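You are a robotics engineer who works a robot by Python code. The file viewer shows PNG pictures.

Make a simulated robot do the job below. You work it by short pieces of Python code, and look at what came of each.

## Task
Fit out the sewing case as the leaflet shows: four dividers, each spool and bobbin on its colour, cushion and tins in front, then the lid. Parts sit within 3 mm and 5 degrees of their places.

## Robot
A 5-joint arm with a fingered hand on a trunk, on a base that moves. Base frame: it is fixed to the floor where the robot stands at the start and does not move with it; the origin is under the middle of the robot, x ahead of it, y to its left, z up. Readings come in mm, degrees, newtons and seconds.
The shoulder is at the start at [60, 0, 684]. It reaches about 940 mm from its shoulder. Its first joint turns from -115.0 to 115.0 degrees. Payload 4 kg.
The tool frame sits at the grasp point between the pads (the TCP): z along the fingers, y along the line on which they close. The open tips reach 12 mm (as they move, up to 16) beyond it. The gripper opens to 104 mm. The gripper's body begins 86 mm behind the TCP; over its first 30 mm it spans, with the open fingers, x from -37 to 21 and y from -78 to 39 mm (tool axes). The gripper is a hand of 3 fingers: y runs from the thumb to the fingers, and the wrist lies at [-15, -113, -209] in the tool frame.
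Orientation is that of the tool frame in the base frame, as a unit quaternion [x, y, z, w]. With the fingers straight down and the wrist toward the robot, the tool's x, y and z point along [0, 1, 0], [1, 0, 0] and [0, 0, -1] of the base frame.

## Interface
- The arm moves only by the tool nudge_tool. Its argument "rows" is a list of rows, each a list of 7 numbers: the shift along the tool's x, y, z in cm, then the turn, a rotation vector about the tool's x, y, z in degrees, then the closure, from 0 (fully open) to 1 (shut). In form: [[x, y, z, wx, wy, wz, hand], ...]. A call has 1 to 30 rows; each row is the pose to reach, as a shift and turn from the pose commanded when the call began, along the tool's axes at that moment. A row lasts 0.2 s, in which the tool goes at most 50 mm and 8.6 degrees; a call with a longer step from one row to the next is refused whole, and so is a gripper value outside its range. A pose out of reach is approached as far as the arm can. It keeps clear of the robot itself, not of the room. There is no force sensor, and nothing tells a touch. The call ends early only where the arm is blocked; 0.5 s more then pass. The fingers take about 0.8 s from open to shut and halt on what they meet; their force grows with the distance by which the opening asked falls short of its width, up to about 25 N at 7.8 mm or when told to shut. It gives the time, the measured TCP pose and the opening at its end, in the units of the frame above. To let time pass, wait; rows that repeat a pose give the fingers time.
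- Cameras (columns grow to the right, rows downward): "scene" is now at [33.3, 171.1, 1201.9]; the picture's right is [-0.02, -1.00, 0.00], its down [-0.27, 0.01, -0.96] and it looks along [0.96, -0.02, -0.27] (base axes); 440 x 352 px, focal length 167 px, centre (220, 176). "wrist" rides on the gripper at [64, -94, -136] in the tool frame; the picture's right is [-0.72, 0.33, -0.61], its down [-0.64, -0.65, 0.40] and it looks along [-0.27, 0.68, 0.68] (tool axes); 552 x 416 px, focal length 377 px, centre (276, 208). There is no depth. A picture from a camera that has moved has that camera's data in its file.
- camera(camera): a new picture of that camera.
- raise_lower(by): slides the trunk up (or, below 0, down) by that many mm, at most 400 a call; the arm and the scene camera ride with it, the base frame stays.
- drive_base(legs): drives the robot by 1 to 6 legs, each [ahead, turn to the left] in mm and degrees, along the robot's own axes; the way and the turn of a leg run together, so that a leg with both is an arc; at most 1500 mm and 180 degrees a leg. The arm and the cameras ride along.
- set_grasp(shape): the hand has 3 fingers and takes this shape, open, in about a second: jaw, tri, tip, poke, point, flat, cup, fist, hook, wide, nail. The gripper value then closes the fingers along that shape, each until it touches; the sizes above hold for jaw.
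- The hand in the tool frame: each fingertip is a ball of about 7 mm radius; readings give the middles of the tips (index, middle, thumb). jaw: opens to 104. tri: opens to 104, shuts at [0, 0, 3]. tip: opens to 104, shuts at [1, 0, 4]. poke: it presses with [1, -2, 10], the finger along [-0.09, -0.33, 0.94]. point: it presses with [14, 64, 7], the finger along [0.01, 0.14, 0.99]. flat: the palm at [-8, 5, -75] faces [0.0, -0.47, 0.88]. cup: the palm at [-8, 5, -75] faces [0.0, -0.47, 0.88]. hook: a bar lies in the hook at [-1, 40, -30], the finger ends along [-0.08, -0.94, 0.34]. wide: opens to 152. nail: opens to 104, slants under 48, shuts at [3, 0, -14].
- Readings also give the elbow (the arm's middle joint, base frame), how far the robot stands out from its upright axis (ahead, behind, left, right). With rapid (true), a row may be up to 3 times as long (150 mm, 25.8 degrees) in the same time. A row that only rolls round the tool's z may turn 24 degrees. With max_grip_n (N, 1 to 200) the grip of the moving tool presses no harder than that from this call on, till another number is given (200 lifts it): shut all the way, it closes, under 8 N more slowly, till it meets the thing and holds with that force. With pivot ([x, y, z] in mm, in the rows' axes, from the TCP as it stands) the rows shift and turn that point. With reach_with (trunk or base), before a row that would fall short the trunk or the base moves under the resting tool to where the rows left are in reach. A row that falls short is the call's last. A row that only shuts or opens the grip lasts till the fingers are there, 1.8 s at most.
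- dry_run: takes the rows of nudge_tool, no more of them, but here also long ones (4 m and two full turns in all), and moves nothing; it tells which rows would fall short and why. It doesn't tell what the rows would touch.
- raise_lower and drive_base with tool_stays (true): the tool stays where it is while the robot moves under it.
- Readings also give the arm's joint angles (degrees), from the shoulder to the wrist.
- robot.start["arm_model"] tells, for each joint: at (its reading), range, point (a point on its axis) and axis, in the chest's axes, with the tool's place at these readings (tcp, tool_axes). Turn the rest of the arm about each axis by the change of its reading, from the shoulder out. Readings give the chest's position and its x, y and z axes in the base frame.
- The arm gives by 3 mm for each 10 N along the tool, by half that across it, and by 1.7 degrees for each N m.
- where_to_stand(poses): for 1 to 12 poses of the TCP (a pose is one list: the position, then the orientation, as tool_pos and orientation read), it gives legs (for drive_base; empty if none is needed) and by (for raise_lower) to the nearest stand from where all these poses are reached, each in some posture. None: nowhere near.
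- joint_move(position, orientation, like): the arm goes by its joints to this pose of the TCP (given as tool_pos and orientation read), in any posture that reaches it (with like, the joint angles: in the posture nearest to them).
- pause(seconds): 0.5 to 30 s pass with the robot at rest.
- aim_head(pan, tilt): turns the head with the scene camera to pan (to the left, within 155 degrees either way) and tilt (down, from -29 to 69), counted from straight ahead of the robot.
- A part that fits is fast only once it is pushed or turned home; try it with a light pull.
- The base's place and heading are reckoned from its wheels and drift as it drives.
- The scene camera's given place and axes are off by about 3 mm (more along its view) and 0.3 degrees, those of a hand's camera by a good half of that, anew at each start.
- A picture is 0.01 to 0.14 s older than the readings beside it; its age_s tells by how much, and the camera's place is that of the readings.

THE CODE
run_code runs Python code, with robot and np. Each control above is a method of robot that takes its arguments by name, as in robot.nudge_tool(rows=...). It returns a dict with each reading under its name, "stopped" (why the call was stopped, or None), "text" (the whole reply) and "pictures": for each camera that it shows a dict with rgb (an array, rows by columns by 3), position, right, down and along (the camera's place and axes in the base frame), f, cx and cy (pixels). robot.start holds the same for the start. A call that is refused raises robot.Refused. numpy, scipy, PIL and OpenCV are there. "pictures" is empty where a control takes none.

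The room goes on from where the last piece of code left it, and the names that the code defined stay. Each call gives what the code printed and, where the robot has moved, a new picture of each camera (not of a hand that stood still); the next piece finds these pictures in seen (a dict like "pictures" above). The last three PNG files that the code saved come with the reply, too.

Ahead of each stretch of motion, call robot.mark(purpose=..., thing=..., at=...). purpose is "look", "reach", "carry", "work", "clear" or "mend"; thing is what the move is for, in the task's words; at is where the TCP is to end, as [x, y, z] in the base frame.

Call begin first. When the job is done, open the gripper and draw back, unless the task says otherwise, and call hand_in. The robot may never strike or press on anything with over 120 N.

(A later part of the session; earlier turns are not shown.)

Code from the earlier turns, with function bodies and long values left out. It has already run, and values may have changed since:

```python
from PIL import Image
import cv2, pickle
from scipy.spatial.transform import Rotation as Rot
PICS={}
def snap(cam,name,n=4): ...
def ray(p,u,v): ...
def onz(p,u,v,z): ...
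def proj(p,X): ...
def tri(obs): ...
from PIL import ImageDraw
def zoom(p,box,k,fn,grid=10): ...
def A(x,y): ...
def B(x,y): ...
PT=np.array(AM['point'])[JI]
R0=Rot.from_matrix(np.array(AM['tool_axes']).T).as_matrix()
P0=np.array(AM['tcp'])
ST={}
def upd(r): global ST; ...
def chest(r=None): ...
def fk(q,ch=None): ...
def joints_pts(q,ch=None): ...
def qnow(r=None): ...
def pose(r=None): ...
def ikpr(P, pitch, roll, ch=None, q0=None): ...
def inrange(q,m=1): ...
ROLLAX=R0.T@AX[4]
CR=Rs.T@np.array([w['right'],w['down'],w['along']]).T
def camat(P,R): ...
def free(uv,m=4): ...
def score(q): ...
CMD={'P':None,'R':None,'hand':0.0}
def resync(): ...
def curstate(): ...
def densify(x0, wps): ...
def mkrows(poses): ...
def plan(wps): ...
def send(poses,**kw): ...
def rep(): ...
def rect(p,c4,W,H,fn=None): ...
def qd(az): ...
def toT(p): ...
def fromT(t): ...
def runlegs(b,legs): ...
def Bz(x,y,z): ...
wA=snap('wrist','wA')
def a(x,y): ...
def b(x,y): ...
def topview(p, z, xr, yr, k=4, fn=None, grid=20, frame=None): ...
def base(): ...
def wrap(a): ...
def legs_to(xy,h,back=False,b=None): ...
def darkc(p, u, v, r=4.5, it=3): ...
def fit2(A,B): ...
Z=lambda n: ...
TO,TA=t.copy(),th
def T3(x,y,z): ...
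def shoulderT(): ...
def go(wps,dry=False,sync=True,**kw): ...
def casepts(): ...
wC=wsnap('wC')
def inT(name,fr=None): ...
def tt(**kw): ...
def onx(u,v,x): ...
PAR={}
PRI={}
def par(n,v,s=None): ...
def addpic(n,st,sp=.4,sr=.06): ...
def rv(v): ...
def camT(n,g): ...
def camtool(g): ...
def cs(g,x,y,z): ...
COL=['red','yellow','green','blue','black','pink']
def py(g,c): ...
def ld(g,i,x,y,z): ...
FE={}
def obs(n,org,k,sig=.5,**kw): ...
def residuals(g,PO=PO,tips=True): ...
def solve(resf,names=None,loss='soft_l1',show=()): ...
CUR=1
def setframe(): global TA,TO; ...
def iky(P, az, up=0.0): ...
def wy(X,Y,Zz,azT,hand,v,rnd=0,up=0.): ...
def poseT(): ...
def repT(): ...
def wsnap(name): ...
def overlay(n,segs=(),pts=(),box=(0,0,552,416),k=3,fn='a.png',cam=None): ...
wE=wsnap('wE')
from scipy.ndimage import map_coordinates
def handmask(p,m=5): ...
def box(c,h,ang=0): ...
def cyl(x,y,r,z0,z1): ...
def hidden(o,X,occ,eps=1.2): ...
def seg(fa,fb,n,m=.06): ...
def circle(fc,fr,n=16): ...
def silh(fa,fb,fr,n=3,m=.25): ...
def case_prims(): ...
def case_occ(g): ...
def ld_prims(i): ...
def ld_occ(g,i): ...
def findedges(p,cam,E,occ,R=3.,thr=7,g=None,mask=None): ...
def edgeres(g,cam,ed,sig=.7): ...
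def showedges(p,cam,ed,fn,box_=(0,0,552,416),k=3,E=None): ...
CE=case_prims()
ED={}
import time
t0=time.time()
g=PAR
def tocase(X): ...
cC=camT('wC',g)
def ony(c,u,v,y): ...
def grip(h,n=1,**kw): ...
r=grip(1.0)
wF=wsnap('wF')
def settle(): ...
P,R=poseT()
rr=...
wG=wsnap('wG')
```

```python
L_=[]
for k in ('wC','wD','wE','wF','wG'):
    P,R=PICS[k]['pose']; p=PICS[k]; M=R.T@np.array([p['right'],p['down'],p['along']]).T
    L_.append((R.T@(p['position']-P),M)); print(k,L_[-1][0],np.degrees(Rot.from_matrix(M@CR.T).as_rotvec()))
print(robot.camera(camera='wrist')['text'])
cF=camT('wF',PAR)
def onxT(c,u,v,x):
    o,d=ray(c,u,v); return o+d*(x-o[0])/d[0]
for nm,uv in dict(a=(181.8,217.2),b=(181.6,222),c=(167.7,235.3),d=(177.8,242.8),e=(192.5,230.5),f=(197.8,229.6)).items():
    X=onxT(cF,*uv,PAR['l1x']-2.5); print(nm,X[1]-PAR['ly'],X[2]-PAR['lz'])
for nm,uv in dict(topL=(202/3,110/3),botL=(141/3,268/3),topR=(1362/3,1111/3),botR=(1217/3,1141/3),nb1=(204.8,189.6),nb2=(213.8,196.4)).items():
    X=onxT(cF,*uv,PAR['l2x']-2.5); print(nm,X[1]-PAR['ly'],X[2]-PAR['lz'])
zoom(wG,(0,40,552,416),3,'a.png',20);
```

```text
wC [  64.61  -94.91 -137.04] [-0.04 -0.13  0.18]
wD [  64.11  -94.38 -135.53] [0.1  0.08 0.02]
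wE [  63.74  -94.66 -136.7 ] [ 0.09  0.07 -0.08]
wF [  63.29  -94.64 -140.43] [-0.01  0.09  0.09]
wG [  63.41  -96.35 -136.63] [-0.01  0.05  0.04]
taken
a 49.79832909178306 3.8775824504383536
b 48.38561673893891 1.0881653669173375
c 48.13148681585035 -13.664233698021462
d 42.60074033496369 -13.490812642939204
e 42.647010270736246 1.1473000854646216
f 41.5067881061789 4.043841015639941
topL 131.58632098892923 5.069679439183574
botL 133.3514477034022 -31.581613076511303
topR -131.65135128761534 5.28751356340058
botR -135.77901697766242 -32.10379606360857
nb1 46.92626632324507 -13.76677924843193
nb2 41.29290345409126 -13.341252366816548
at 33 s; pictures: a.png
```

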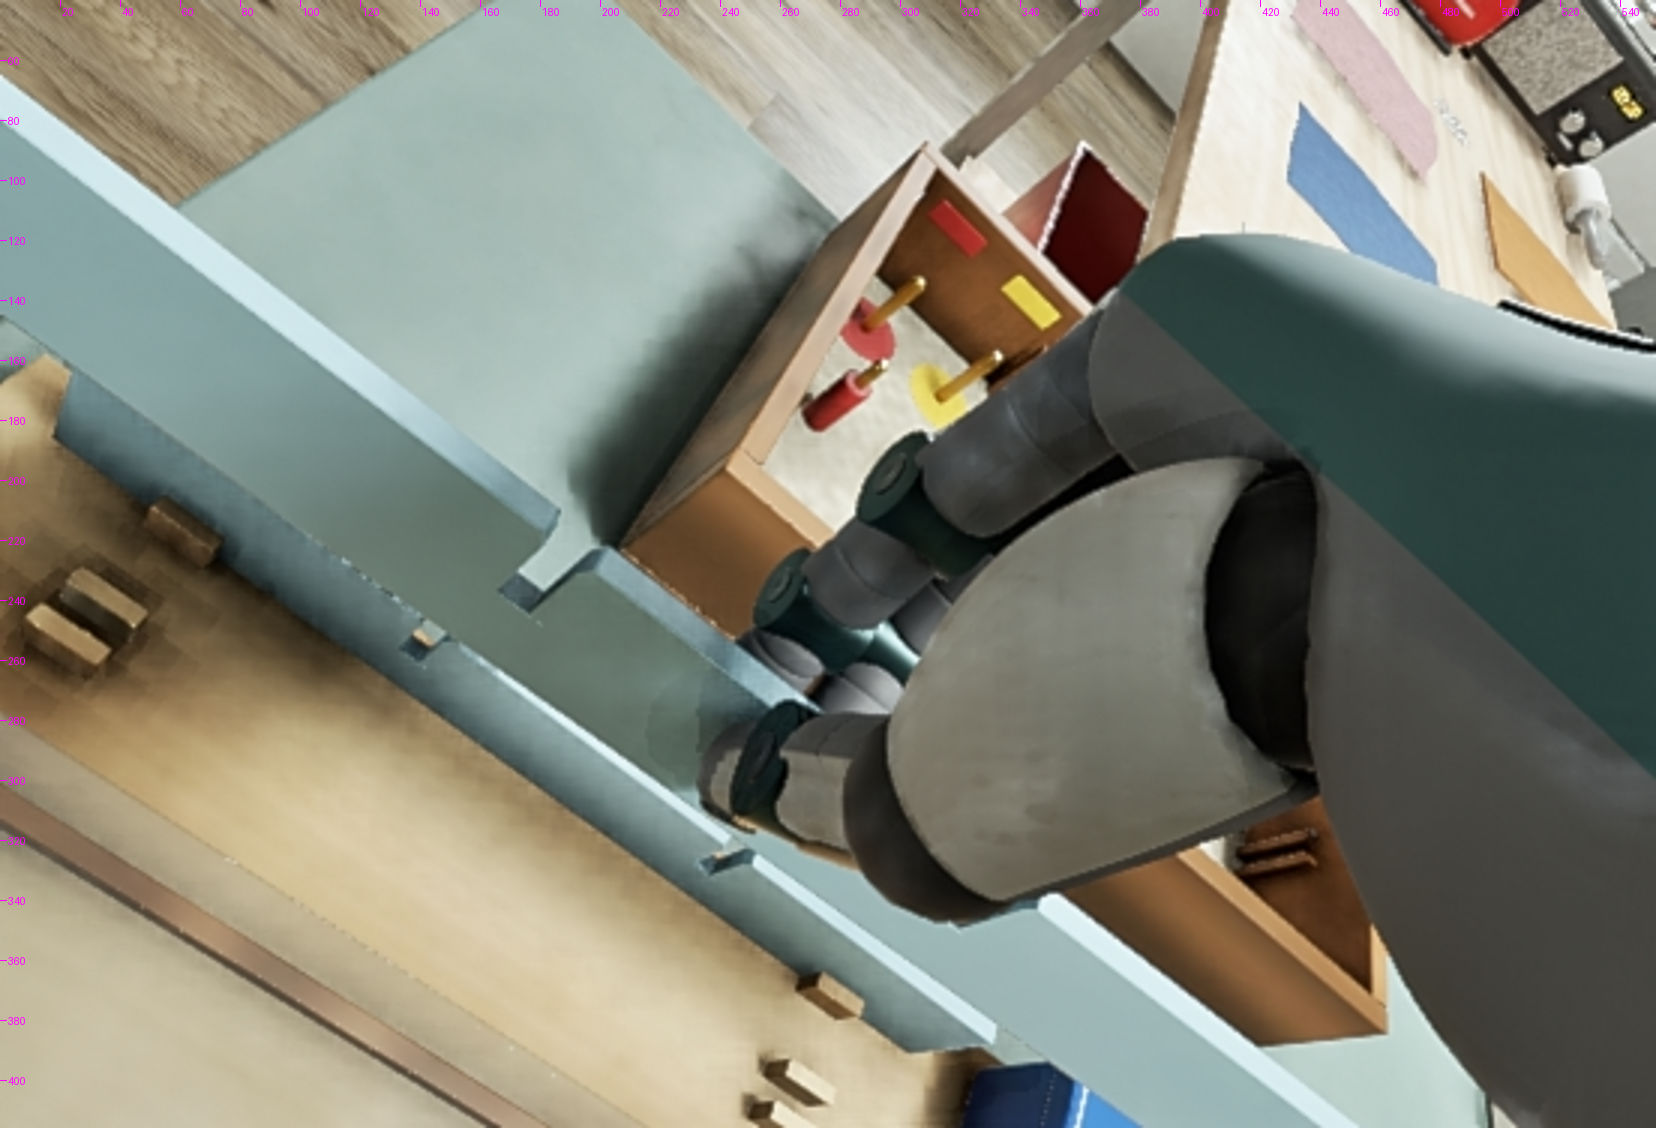

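```python
def picnames(n): return [n+a_+k for a_ in 'pr' for k in 'xyz']
def loosen(n,sp,sr):
    for k in 'xyz': PRI[n+'p'+k]=(0,sp); PRI[n+'r'+k]=(0,sr)
def fitpic(n,E,occ,names,Rs=(6,3,2),extra=None,show='all'):
    for R_ in Rs:
        ED[n]=findedges(PICS[n],camT(n,PAR),E,occ() if callable(occ) else occ,R_)
        SD=solve(lambda g:np.concatenate([edgeres(g,camT(n,g),ED[n])]+([extra(g)] if extra else [])),names,show=show if R_==Rs[-1] else ())
    return SD
loosen('wF',4,.3); PAR['wFpz']=-4
fitpic('wF',{**CE,**ld_prims(2)},case_occ(PAR)+ld_occ(PAR,1)+ld_occ(PAR,2),picnames('wF'))
loosen('wG',4,.3)
fitpic('wG',{**CE,**ld_prims(2)},case_occ(PAR)+ld_occ(PAR,2)+[box(ld(PAR,1,0,0,991),(4,135,19))],picnames('wG'),Rs=(3,2))
print(wF['position'],wF['age_s'],wG['position'],seen['wrist']['position'])
showedges(wF,camT('wF',PAR),ED['wF'],'a.png')
```

```text
n 105 rms 3.96 | 
n 98 rms 0.8 | 
n 96 rms 0.56 | wFpx=-3.19(0.26) wFpy=0.14(0.48) wFpz=-3.22(0.46) wFrx=0.07(0.11) wFry=-0.35(0.09) wFrz=0.27(0.07)
n 105 rms 1.01 | 
n 106 rms 0.58 | wGpx=1.33(0.35) wGpy=1.31(0.84) wGpz=-1.29(0.66) wGrx=-0.08(0.15) wGry=0.00(0.10) wGrz=-0.10(0.08)
[ 685.4  387.8 1038.4] 0.033 [ 683.9  387.5 1140.8] [ 683.9  387.5 1140.8]
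at 33 s; pictures: a.png
```

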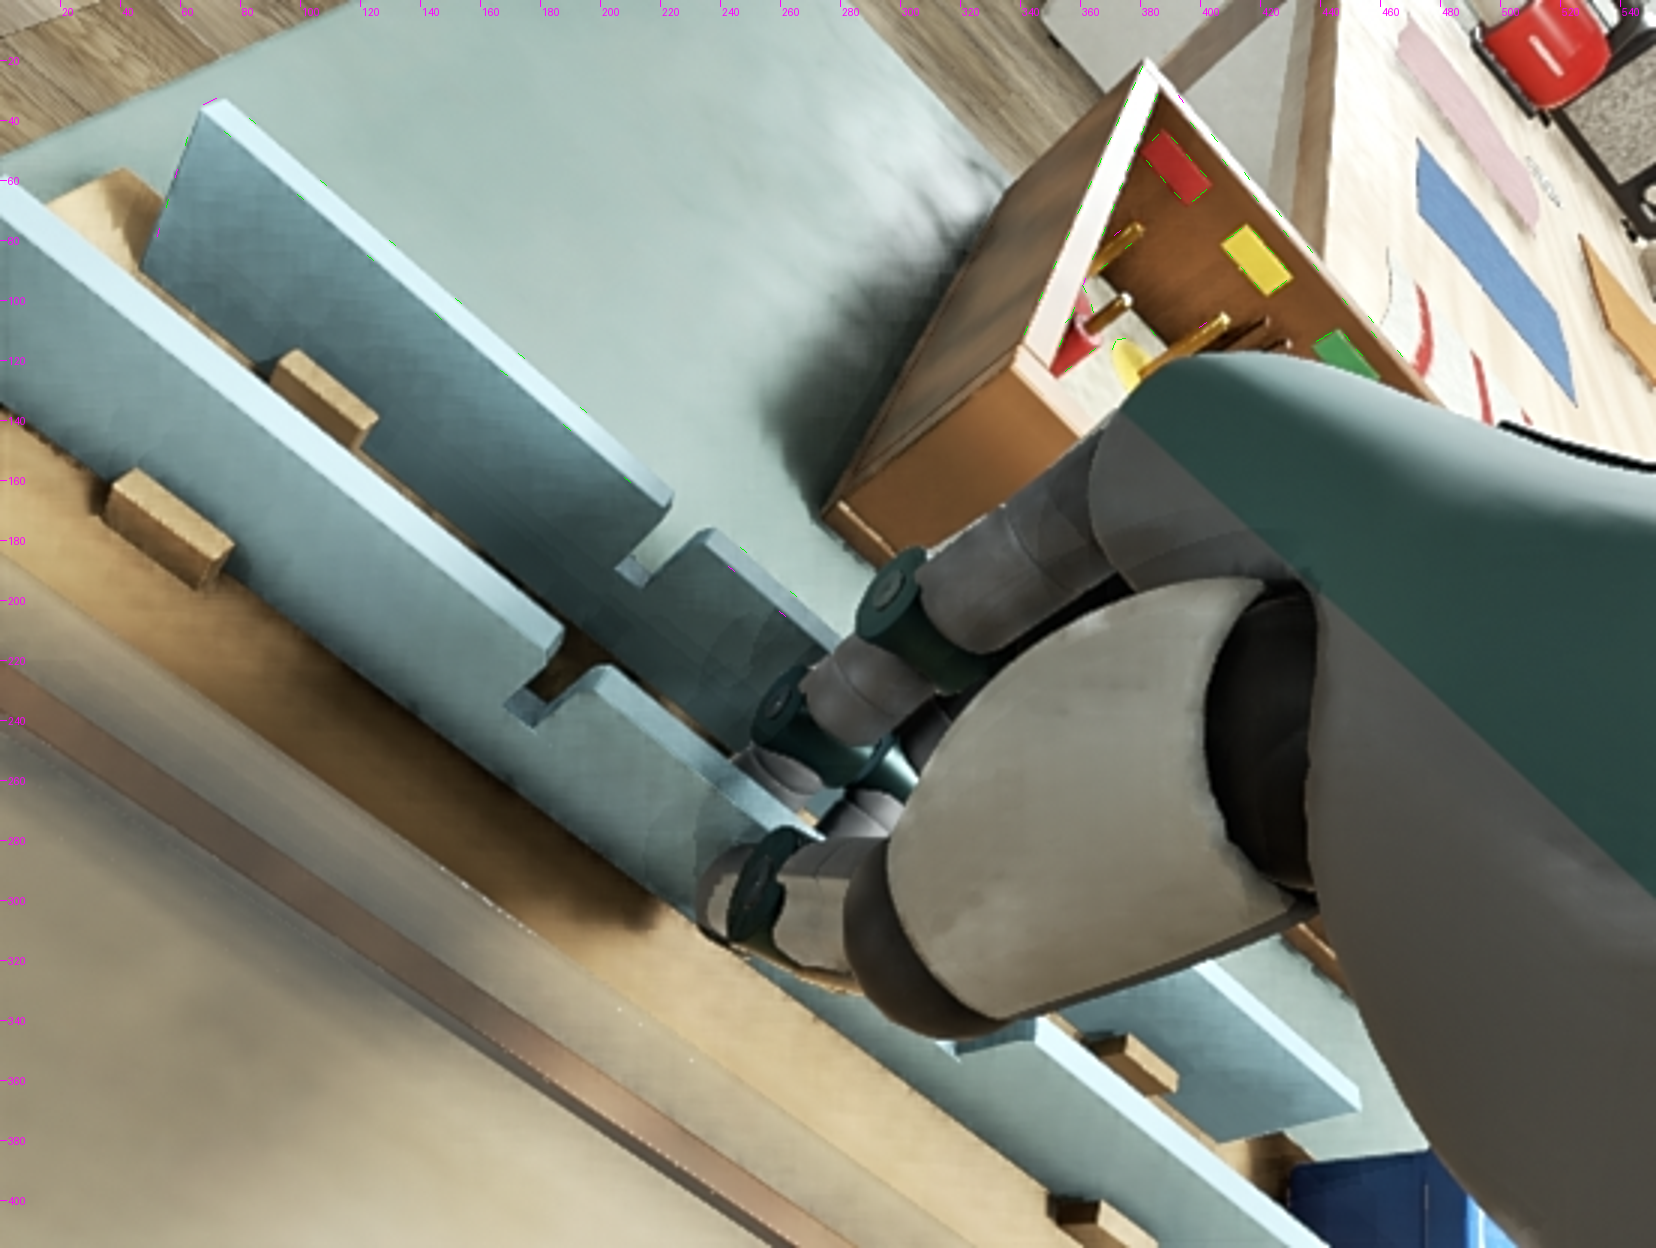

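```python
for n in ('wF','wG'):
    for k in picnames(n): PAR[k]=0.
    loosen(n,1.5,.15)
    fitpic(n,CE,case_occ(PAR)+ld_occ(PAR,2),picnames(n),Rs=(5,3,2))
# generic plate with notches: local x = thickness, y = length, z = up from its top edge
for n,v,s in [('dH',34,2),('dL',134.4,1),('dT',2.6,.2),('dN',45,.2),('dnb',2.8,.5),('dnd',17.3,1.5)]: par(n,v,s)
def body(name,v,sp,sr):
    for k,a_ in zip('xyz',v[:3]): par(name+k,a_,sp if np.isscalar(sp) else sp['xyz'.index(k)])
    for k,a_ in zip('abc',v[3:]): par(name+k,a_,sr if np.isscalar(sr) else sr['abc'.index(k)])
def bnames(name): return [name+k for k in 'xyzabc']
_bc={}
def bpose(g,name):
    key=(g[name+'a'],g[name+'b'],g[name+'c'])
    if key not in _bc:
        if len(_bc)>500:_bc.clear()
        _bc[key]=rv([0,0,key[2]])@rv([key[0],key[1],0])
    return np.array([g[name+'x'],g[name+'y'],g[name+'z']]),_bc[key]
def bp(name,f):
    def h(g):
        o,M=bpose(g,name); return o+M@np.array(f(g),float)
    return h
def long_prims(name):
    E={}; S=lambda f1,f2,n,m=.06:seg(bp(name,f1),bp(name,f2),n,m)
    for s in (1,-1):
        for j,(y0,y1) in enumerate([(-1,-.38),(-.29,.29),(.38,1)]):
            E[f'{name}top{s}{j}']=S(lambda g,s=s,y0=y0:(s*g['dT'],y0*g['dL'],0),lambda g,s=s,y1=y1:(s*g['dT'],y1*g['dL'],0),8)
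        E[f'{name}end{s}']=S(lambda g,s=s:(g['dT'],s*g['dL'],0),lambda g,s=s:(-g['dT'],s*g['dL'],0),2,.4)
        E[f'{name}endv{s}']=S(lambda g,s=s:(-g['dT'],s*g['dL'],0),lambda g,s=s:(-g['dT'],s*g['dL'],-g['dH']),4,.2)
        for s2 in (1,-1):
            E[f'{name}n{s}{s2}']=S(lambda g,s=s,s2=s2:(-g['dT'],s*g['dN']+s2*g['dnb'],-3),lambda g,s=s,s2=s2:(-g['dT'],s*g['dN']+s2*g['dnb'],-g['dnd']),4,.15)
            E[f'{name}nt{s}{s2}']=S(lambda g,s=s,s2=s2:(-g['dT'],s*g['dN']+s2*g['lnw'],0),lambda g,s=s,s2=s2:(g['dT'],s*g['dN']+s2*g['lnw'],0),2,.35)
        E[f'{name}nb{s}']=S(lambda g,s=s:(-g['dT'],s*g['dN']-g['dnb'],-g['dnd']),lambda g,s=s:(-g['dT'],s*g['dN']+g['dnb'],-g['dnd']),2,.35)
    E[f'{name}bot']=S(lambda g:(-g['dT'],-g['dL'],-g['dH']),lambda g:(-g['dT'],g['dL'],-g['dH']),24)
    return E
def plate_occ(name,L='dL',g=None):
    g=g or PAR; o,M=bpose(g,name); return [box(o+M@np.array([0,0,-g['dH']/2]),(g['dT'],g[L],g['dH']/2),M)]
body('Q2',[PAR['l2x'],PAR['ly'],PAR['lz'],0,0,PAR['la']],3,(1,6,1))
body('Q1',[PAR['l1x'],PAR['ly'],PAR['lz'],0,0,PAR['la']],3,(1,6,1))
E={**long_prims('Q2'),**long_prims('Q1')}; E.pop('Q2bot')
fitpic('wF',E,lambda:plate_occ('Q1')+plate_occ('Q2'),bnames('Q1')+bnames('Q2'),Rs=(7,5,3,2))
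showedges(wF,camT('wF',PAR),ED['wF'],'a.png')
```

```text
n 77 rms 1.69 | 
n 76 rms 1.23 | 
n 73 rms 0.41 | wFpx=0.36(1.04) wFpy=1.11(0.52) wFpz=-1.18(0.86) wFrx=-0.00(0.11) wFry=0.08(0.11) wFrz=0.05(0.09)
n 71 rms 1.61 | 
n 72 rms 0.6 | 
n 73 rms 0.36 | wGpx=0.35(0.88) wGpy=0.70(0.65) wGpz=-0.26(1.02) wGrx=-0.00(0.12) wGry=0.04(0.11) wGrz=-0.01(0.09)
n 84 rms 3.44 | 
n 84 rms 2.62 | 
n 86 rms 0.63 | 
n 86 rms 0.52 | Q1x=249.55(1.13) Q1y=-157.70(0.23) Q1z=905.60(1.62) Q1a=0.35(0.53) Q1b=1.10(0.50) Q1c=0.08(0.35) Q2x=286.73(0.90) Q2y=-159.09(0.15) Q2z=903.26(0.95) Q2a=-0.22(0.46) Q2b=4.84(0.95) Q2c=-0.17(0.45)
at 33 s; pictures: a.png
```

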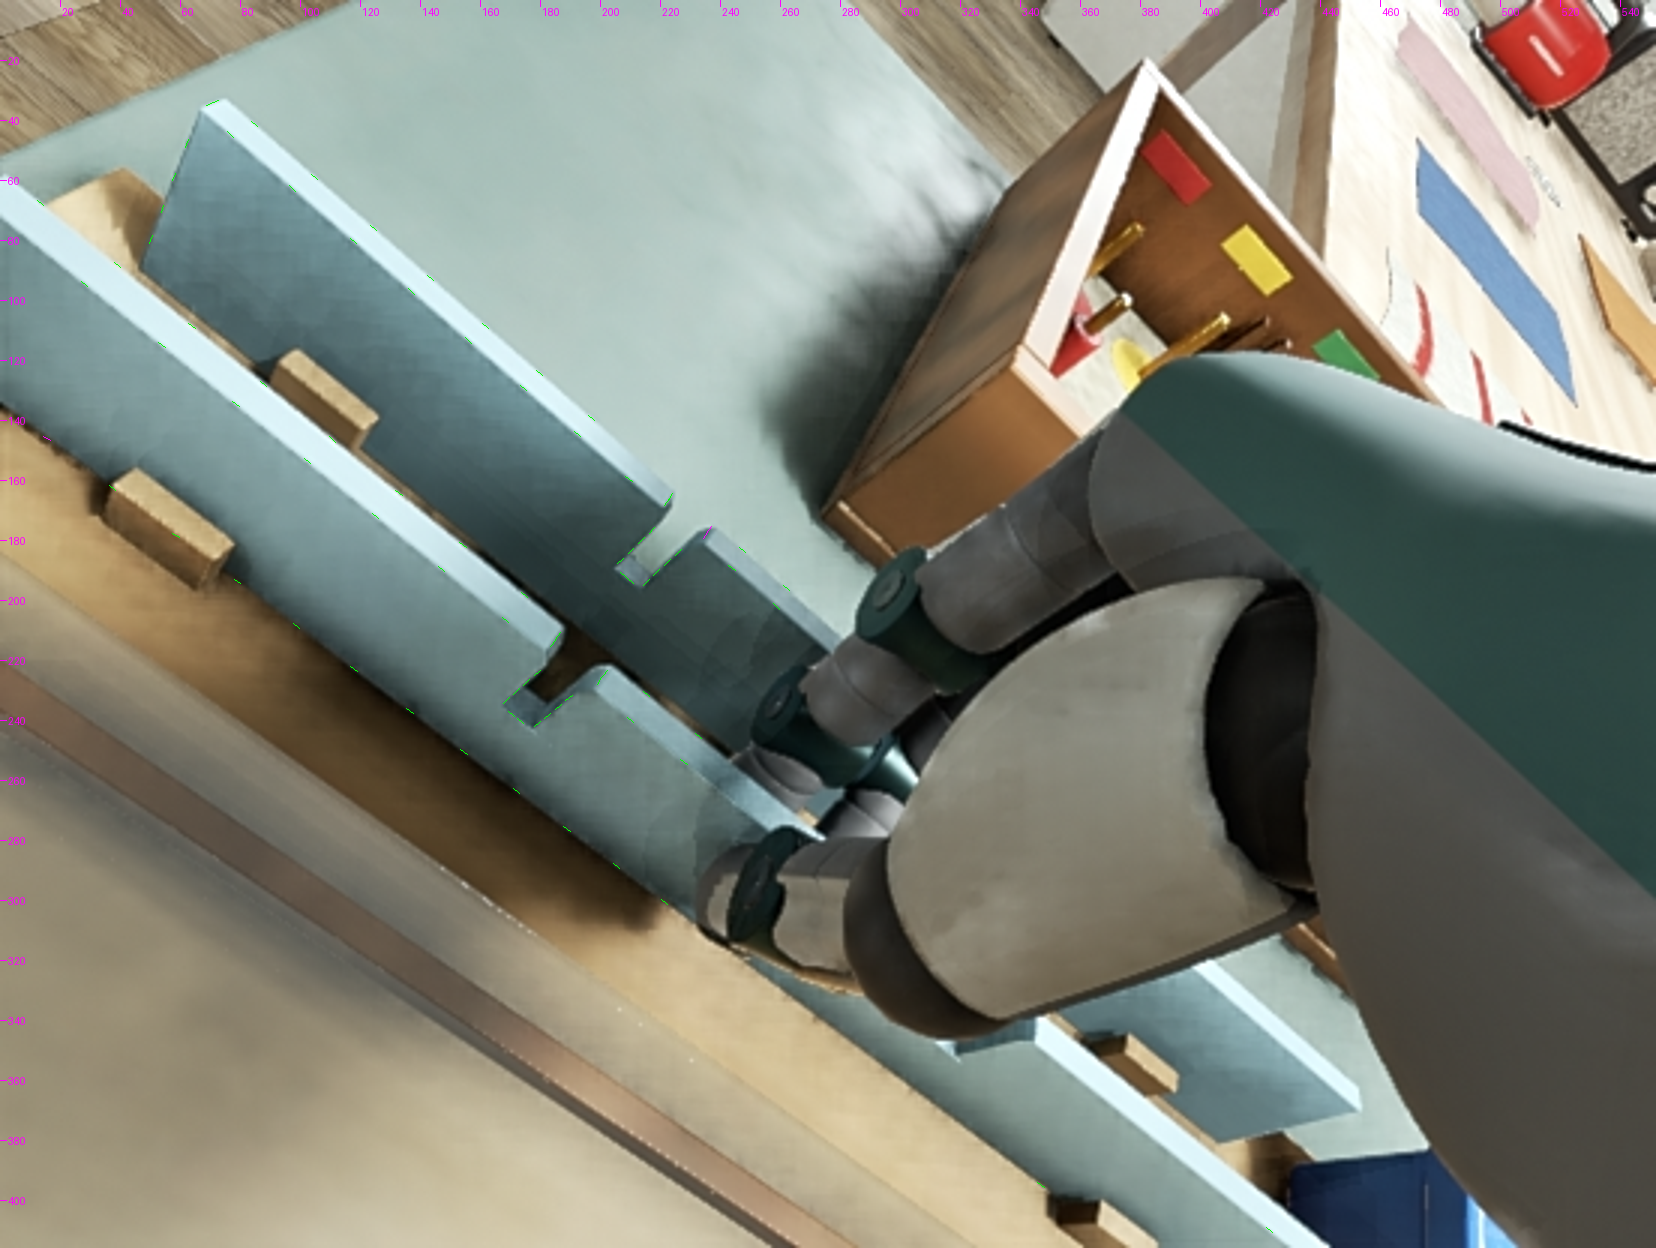

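```python
body('Q2',[PAR['l2x'],PAR['ly'],PAR['lz'],0,0,PAR['la']],(3,3,.7),(.2,6,1))
fitpic('wG',long_prims('Q2'),lambda:plate_occ('Q2')+[box(ld(PAR,1,0,0,988),(4,135,19))],bnames('Q2'),Rs=(3,2,2))
showedges(wG,camT('wG',PAR),ED['wG'],'a.png',(0,100,400,416),4)
# held things live in a frame H fixed to the tool: x = tool y, y = tool x, z = -tool z
HM=np.array([[0,1,0],[1,0,0],[0,0,-1.]])
def camH(g):
    c=camtool(g); return dict(c,position=HM@c['position'],right=HM@c['right'],down=HM@c['down'],along=HM@c['along'])
def fithand(n,E,occ,names,Rs=(7,4,2,2),extra=None,mask=None,thr=5):
    for i,R_ in enumerate(Rs):
        ed=findedges(PICS[n],camH(PAR),E,occ(),R_,thr=thr,mask=mask)
        SD=solve(lambda g:np.concatenate([edgeres(g,camH(g),ed)]+([extra(g)] if extra else [])),names,show='all' if i==len(Rs)-1 else ())
    return ed
body('H',[-.2,-1.5,4.5,0,0,0],(.8,4,4),(3,4,3))
def tightmask(p):
    M=handmask(p,3); 
    cv2.fillPoly(M,[np.array([(345,341),(440,308),(450,340),(485,416),(300,416),(300,356),(325,353)])],0); return M
ed=fithand('wG',long_prims('H'),lambda:plate_occ('H'),bnames('H'),mask=tightmask(wG))
showedges(wG,camH(PAR),ed,'b.png')
```

```text
n 62 rms 1.27 | 
n 61 rms 1.05 | Q2x=283.24(0.21) Q2y=-159.55(0.15) Q2z=903.33(0.38) Q2a=-0.17(0.16) Q2b=0.15(0.35) Q2c=-0.02(0.09)
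n 62 rms 0.93 | Q2x=283.06(0.20) Q2y=-159.62(0.15) Q2z=903.17(0.37) Q2a=-0.06(0.16) Q2b=-0.41(0.34) Q2c=-0.04(0.09)
n 54 rms 2.84 | 
n 61 rms 1.44 | 
n 63 rms 0.6 | 
n 62 rms 0.79 | Hx=-0.08(0.67) Hy=-1.69(0.17) Hz=7.21(0.94) Ha=-1.01(0.44) Hb=3.21(0.35) Hc=1.12(0.31)
at 33 s; pictures: a.png, b.png
```

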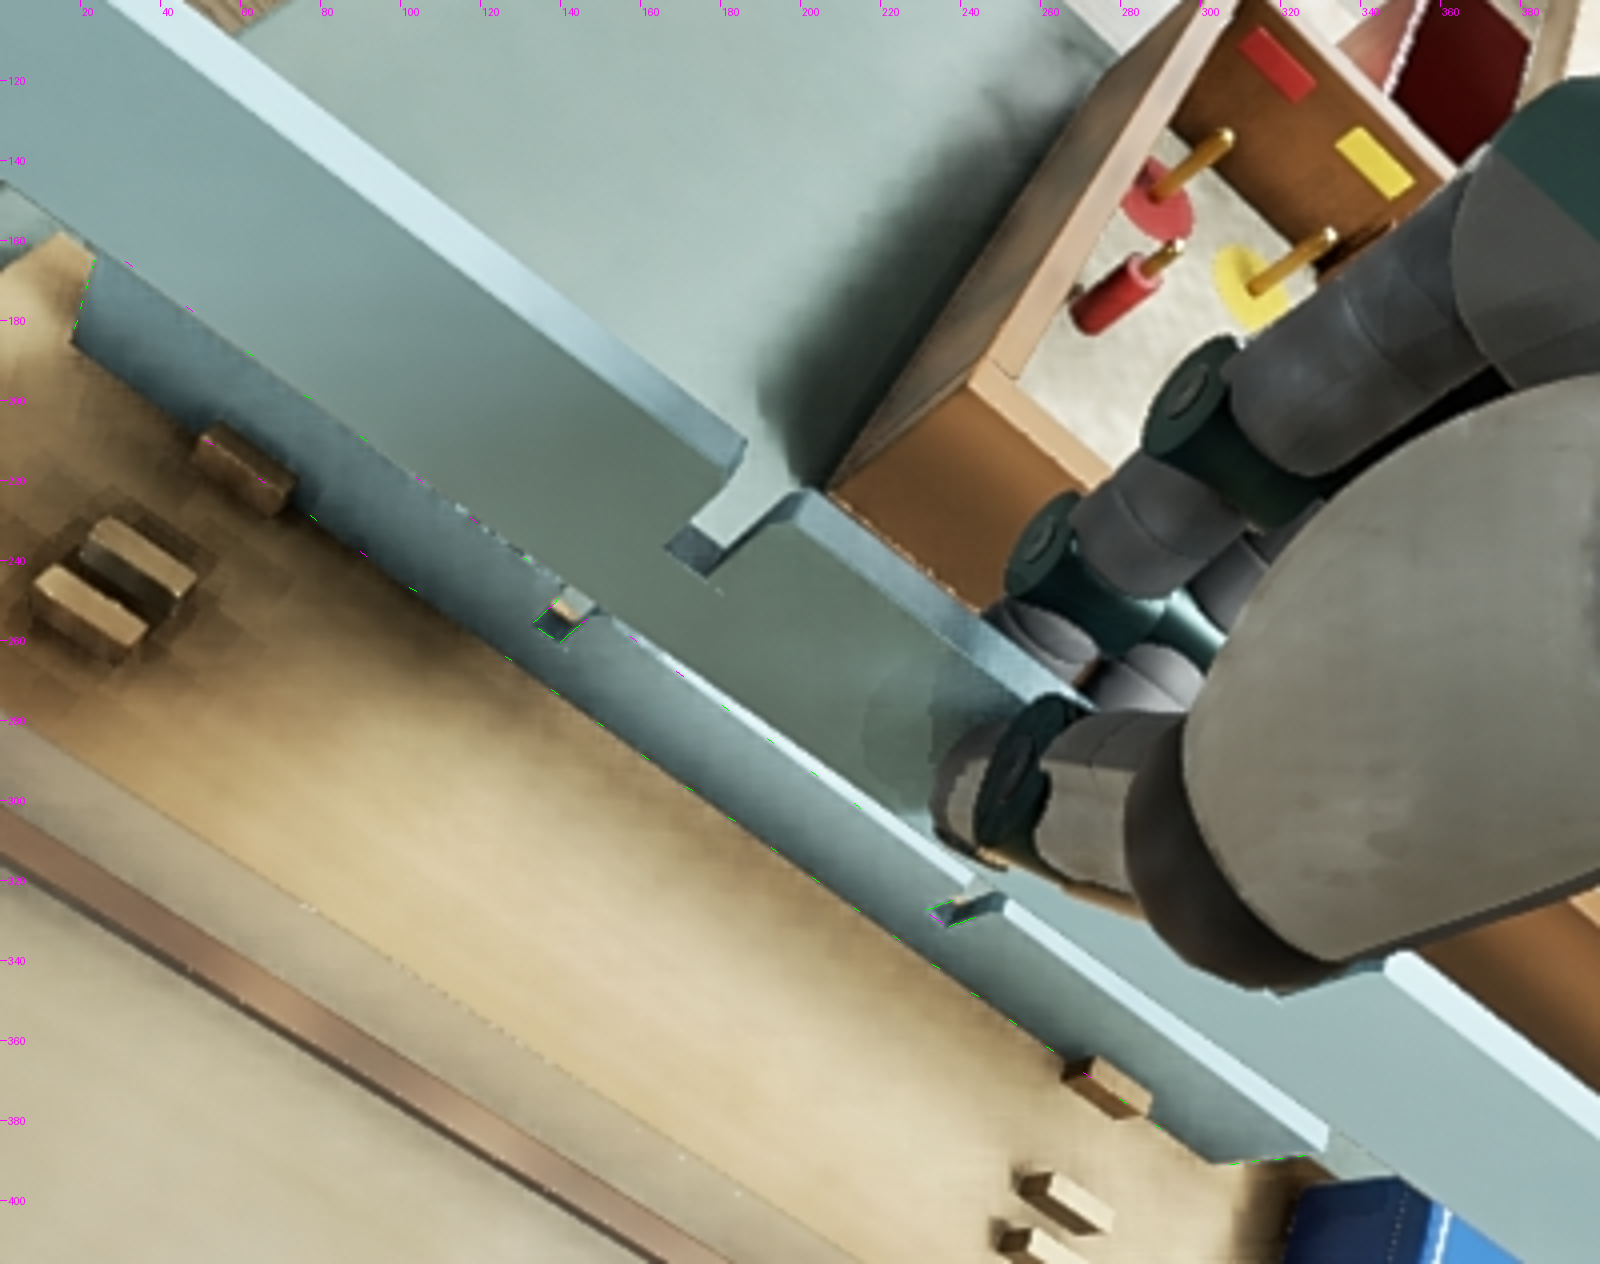

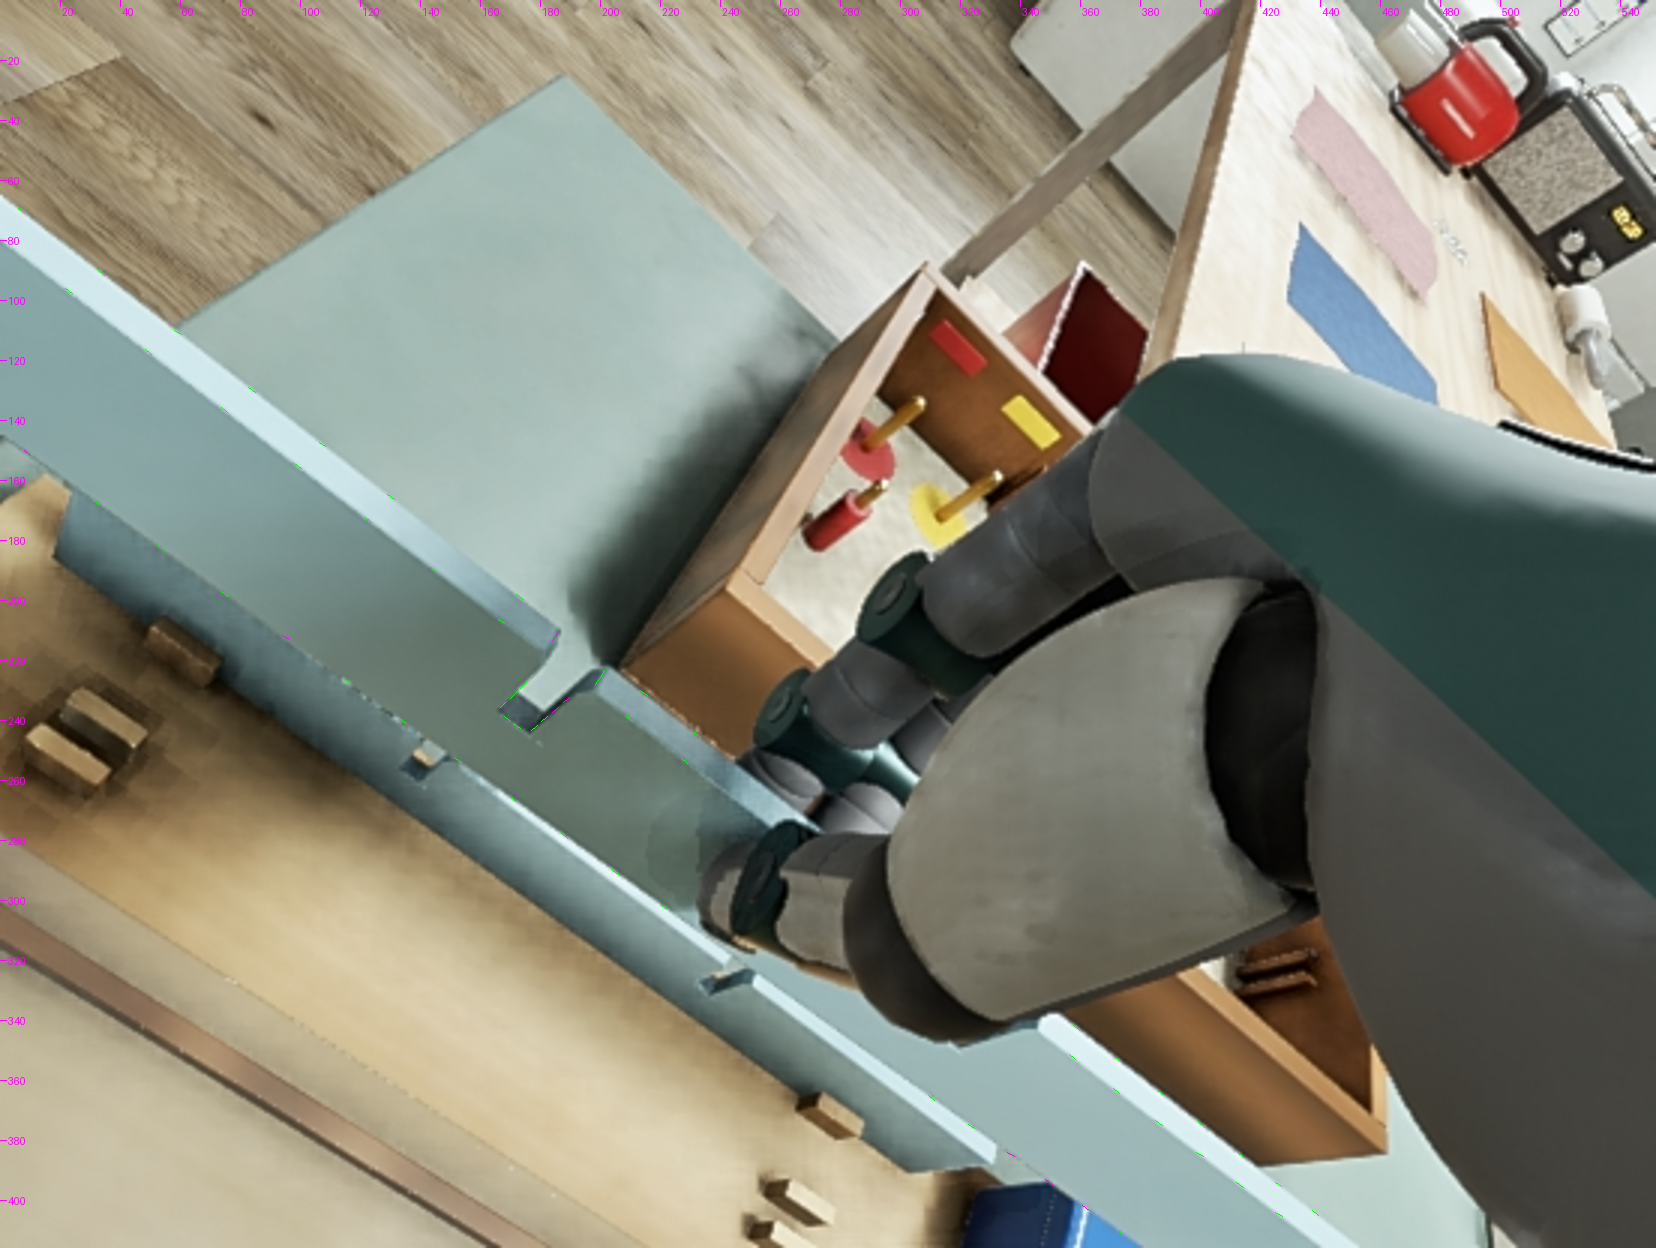

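```python
for n in ('wD','wE','wF'):
    body('Q2',[PAR['l2x'],PAR['ly'],PAR['lz'],0,0,PAR['la']],(3,3,3),(.3,6,.5)); PAR['dH']=34.;PAR['dnd']=17.3
    if n=='wF': PAR['Q2x']=286.7;PAR['Q2b']=4.8
    E=long_prims('Q2')
    if n=='wF': E.pop('Q2bot')
    M=handmask(PICS[n],2); cv2.fillPoly(M,[np.array([(345,366),(440,320),(450,340),(485,416),(300,416),(300,376)])],0)
    for R_ in (3,2):
        ed=findedges(PICS[n],camT(n,PAR),E,plate_occ('Q2')+(plate_occ('Q1') if n=='wF' else ld_occ(PAR,1)),R_,mask=M)
        solve(lambda g:edgeres(g,camT(n,g),ed),bnames('Q2')+['dH','dnd'],show='all' if R_==2 else ())
PAR['dH']=34.;PAR['dnd']=17.3
a_=Image.new('RGB',(1656,830)); 
for i,p in enumerate((wA,wE,wG)): a_.paste(zoom(p,(225,140,363,347),4,None,20),(552*i,0))
a_.save('a.png')
```

```text
n 76 rms 0.5 | 
n 75 rms 0.44 | Q2x=283.66(0.25) Q2y=-159.96(0.15) Q2z=902.82(0.44) Q2a=0.10(0.18) Q2b=-0.69(0.93) Q2c=0.13(0.10) dH=34.41(1.14) dnd=17.41(0.78)
n 57 rms 0.65 | 
n 56 rms 0.48 | Q2x=283.63(0.21) Q2y=-159.57(0.13) Q2z=902.82(0.25) Q2a=-0.07(0.10) Q2b=-0.55(0.76) Q2c=0.00(0.08) dH=34.13(0.66) dnd=17.30(0.51)
n 52 rms 0.58 | 
n 52 rms 0.51 | Q2x=286.60(0.21) Q2y=-159.26(0.10) Q2z=903.32(0.21) Q2a=-0.09(0.08) Q2b=4.65(0.80) Q2c=-0.10(0.08) dH=34.00(2.00) dnd=17.42(0.40)
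at 33 s; pictures: a.png
```

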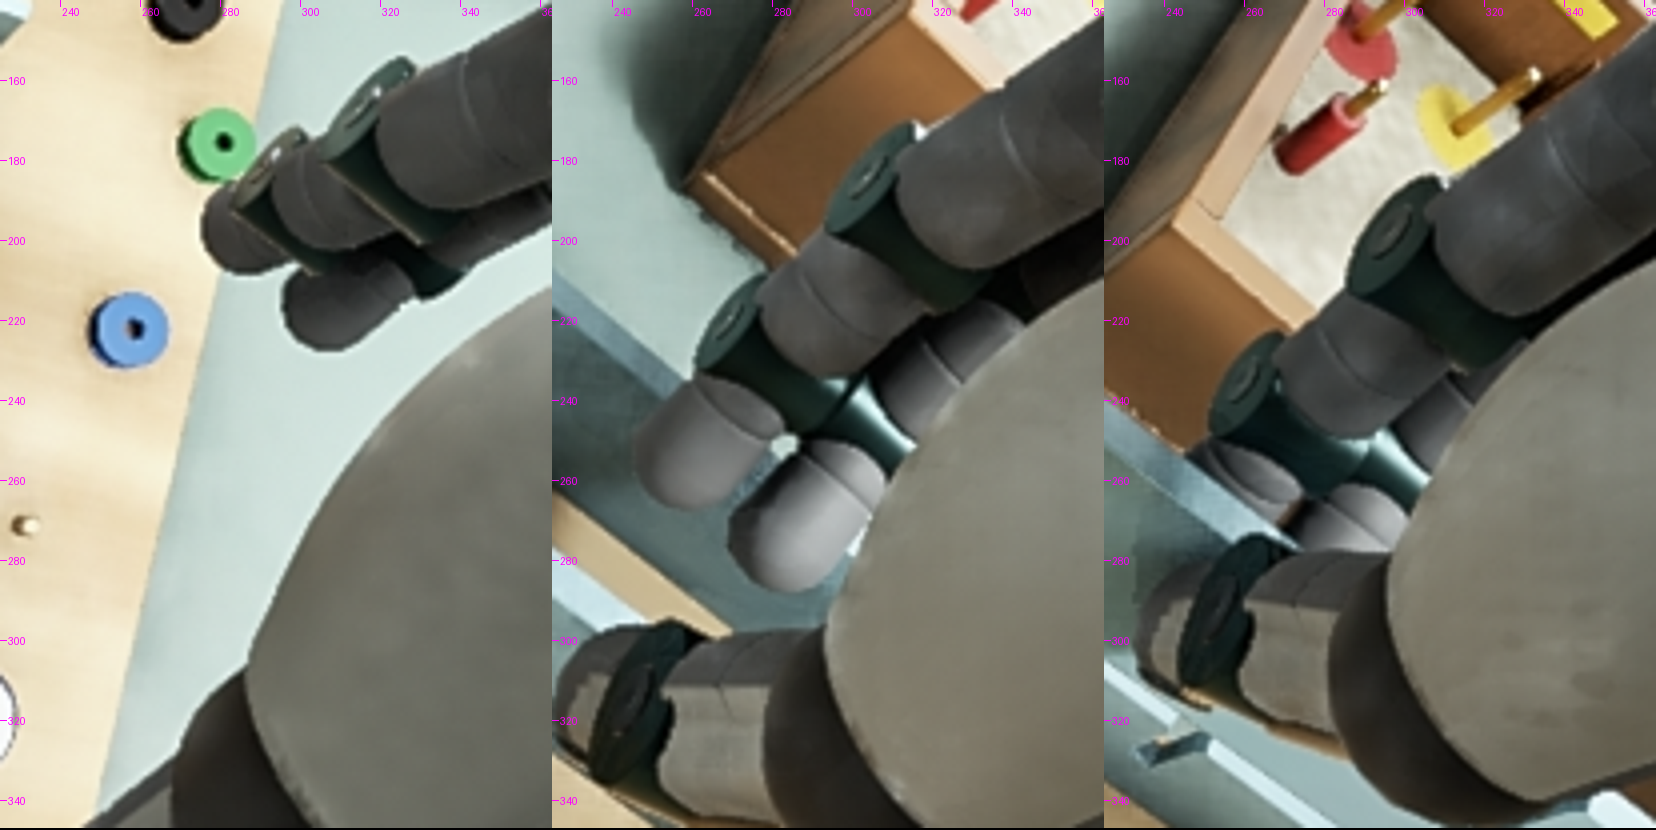

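```python
PRI['Ha']=(-.8,.3)
ed=fithand('wG',long_prims('H'),lambda:plate_occ('H'),bnames('H'),Rs=(2,),mask=tightmask(wG))
WT=R0.T@(PT[4]-P0)
def toolfor(pos,M=np.eye(3),name='H'):
    # tool pose (T frame) that puts the held body's origin at pos with axes M
    o,Mh=bpose(PAR,name); RH=M@Mh.T
    return np.array(pos)-RH@o,RH@HM
def shoulderline(P,R):
    a_=R@ROLLAX; W=P+R@WT; d=a_[:2]/np.linalg.norm(a_[:2]); return W[:2],d
def raildist(P,R):
    W,d=shoulderline(P,R); h=np.radians(base()[2]-TA); u=np.array([np.cos(h),np.sin(h)]); S=toT(base())+60*u
    s,t_=np.linalg.solve(np.array([u,d]).T,W-S); return s,t_,toT(base())+s*u
Pd,Rd=toolfor([g['cx']+30,g['cy'],904.5],rv([0,0,g['ca']])); print(Pd,raildist(Pd,Rd))
```

```text
n 63 rms 0.67 | Hx=0.60(0.40) Hy=-1.81(0.14) Hz=6.22(0.55) Ha=-0.71(0.24) Hb=3.39(0.27) Hc=1.34(0.17)
[ 483.11 -287.34  898.28] (np.float64(169.52177445171912), np.float64(722.639293073072), array([-364.32, -258.1 ]))
at 33 s; pictures: none, as the robot has not moved
```

```python
def newstand():
    global CUR
    CUR+=1
    par(f'ox{CUR}',TO[0],25);par(f'oy{CUR}',TO[1],25);par(f'oa{CUR}',TA,2)
def fnames(): return [f'ox{CUR}',f'oy{CUR}',f'oa{CUR}']
robot.mark(purpose='carry',thing='first long divider',at=[float(v) for v in T3(*Pd)])
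r=upd(robot.drive_base(legs=[[169.5,0.]])); print(r['stopped']); resync(); rep(); newstand(); repT()
wH=wsnap('wH')
def heldocc(n,L='dL'):
    c=camT(n,PAR); ch_=camH(PAR); Mc=np.array([c['right'],c['down'],c['along']]).T; Mh=np.array([ch_['right'],ch_['down'],ch_['along']]).T
    RH=Mc@Mh.T; oH=c['position']-RH@ch_['position']; o,M=bpose(PAR,'H')
    return oH+RH@o,RH@M
def heldbox(n,L='dL',m=1.5):
    o,M=heldocc(n); return [box(o+M@np.array([0,0,-17]),(2.6+m,PAR[L]+m,17+m),M)]
overlay('wH',[],[FE[f](PAR) for f in FE if f[:2] in('st','sd','bt','FL','BL','lb')]);
```

```text
None
t 35.1 P [ 888.3  196.3 1001.8] err [0. 0. 0.] rot err [0. 0. 0.] w 0.0 q [-43.5  39.2  76.6  27.3   1.2] chest [155.2, 264.5, 1093.2] base [152.6, 263.9, -46.6]
  T: [ 372.92 -271.34 1001.8 ] closing az 0.09 up -0.11 tilt 0.73 w 0.0
at 35 s; pictures: scene, wrist, a.png
```

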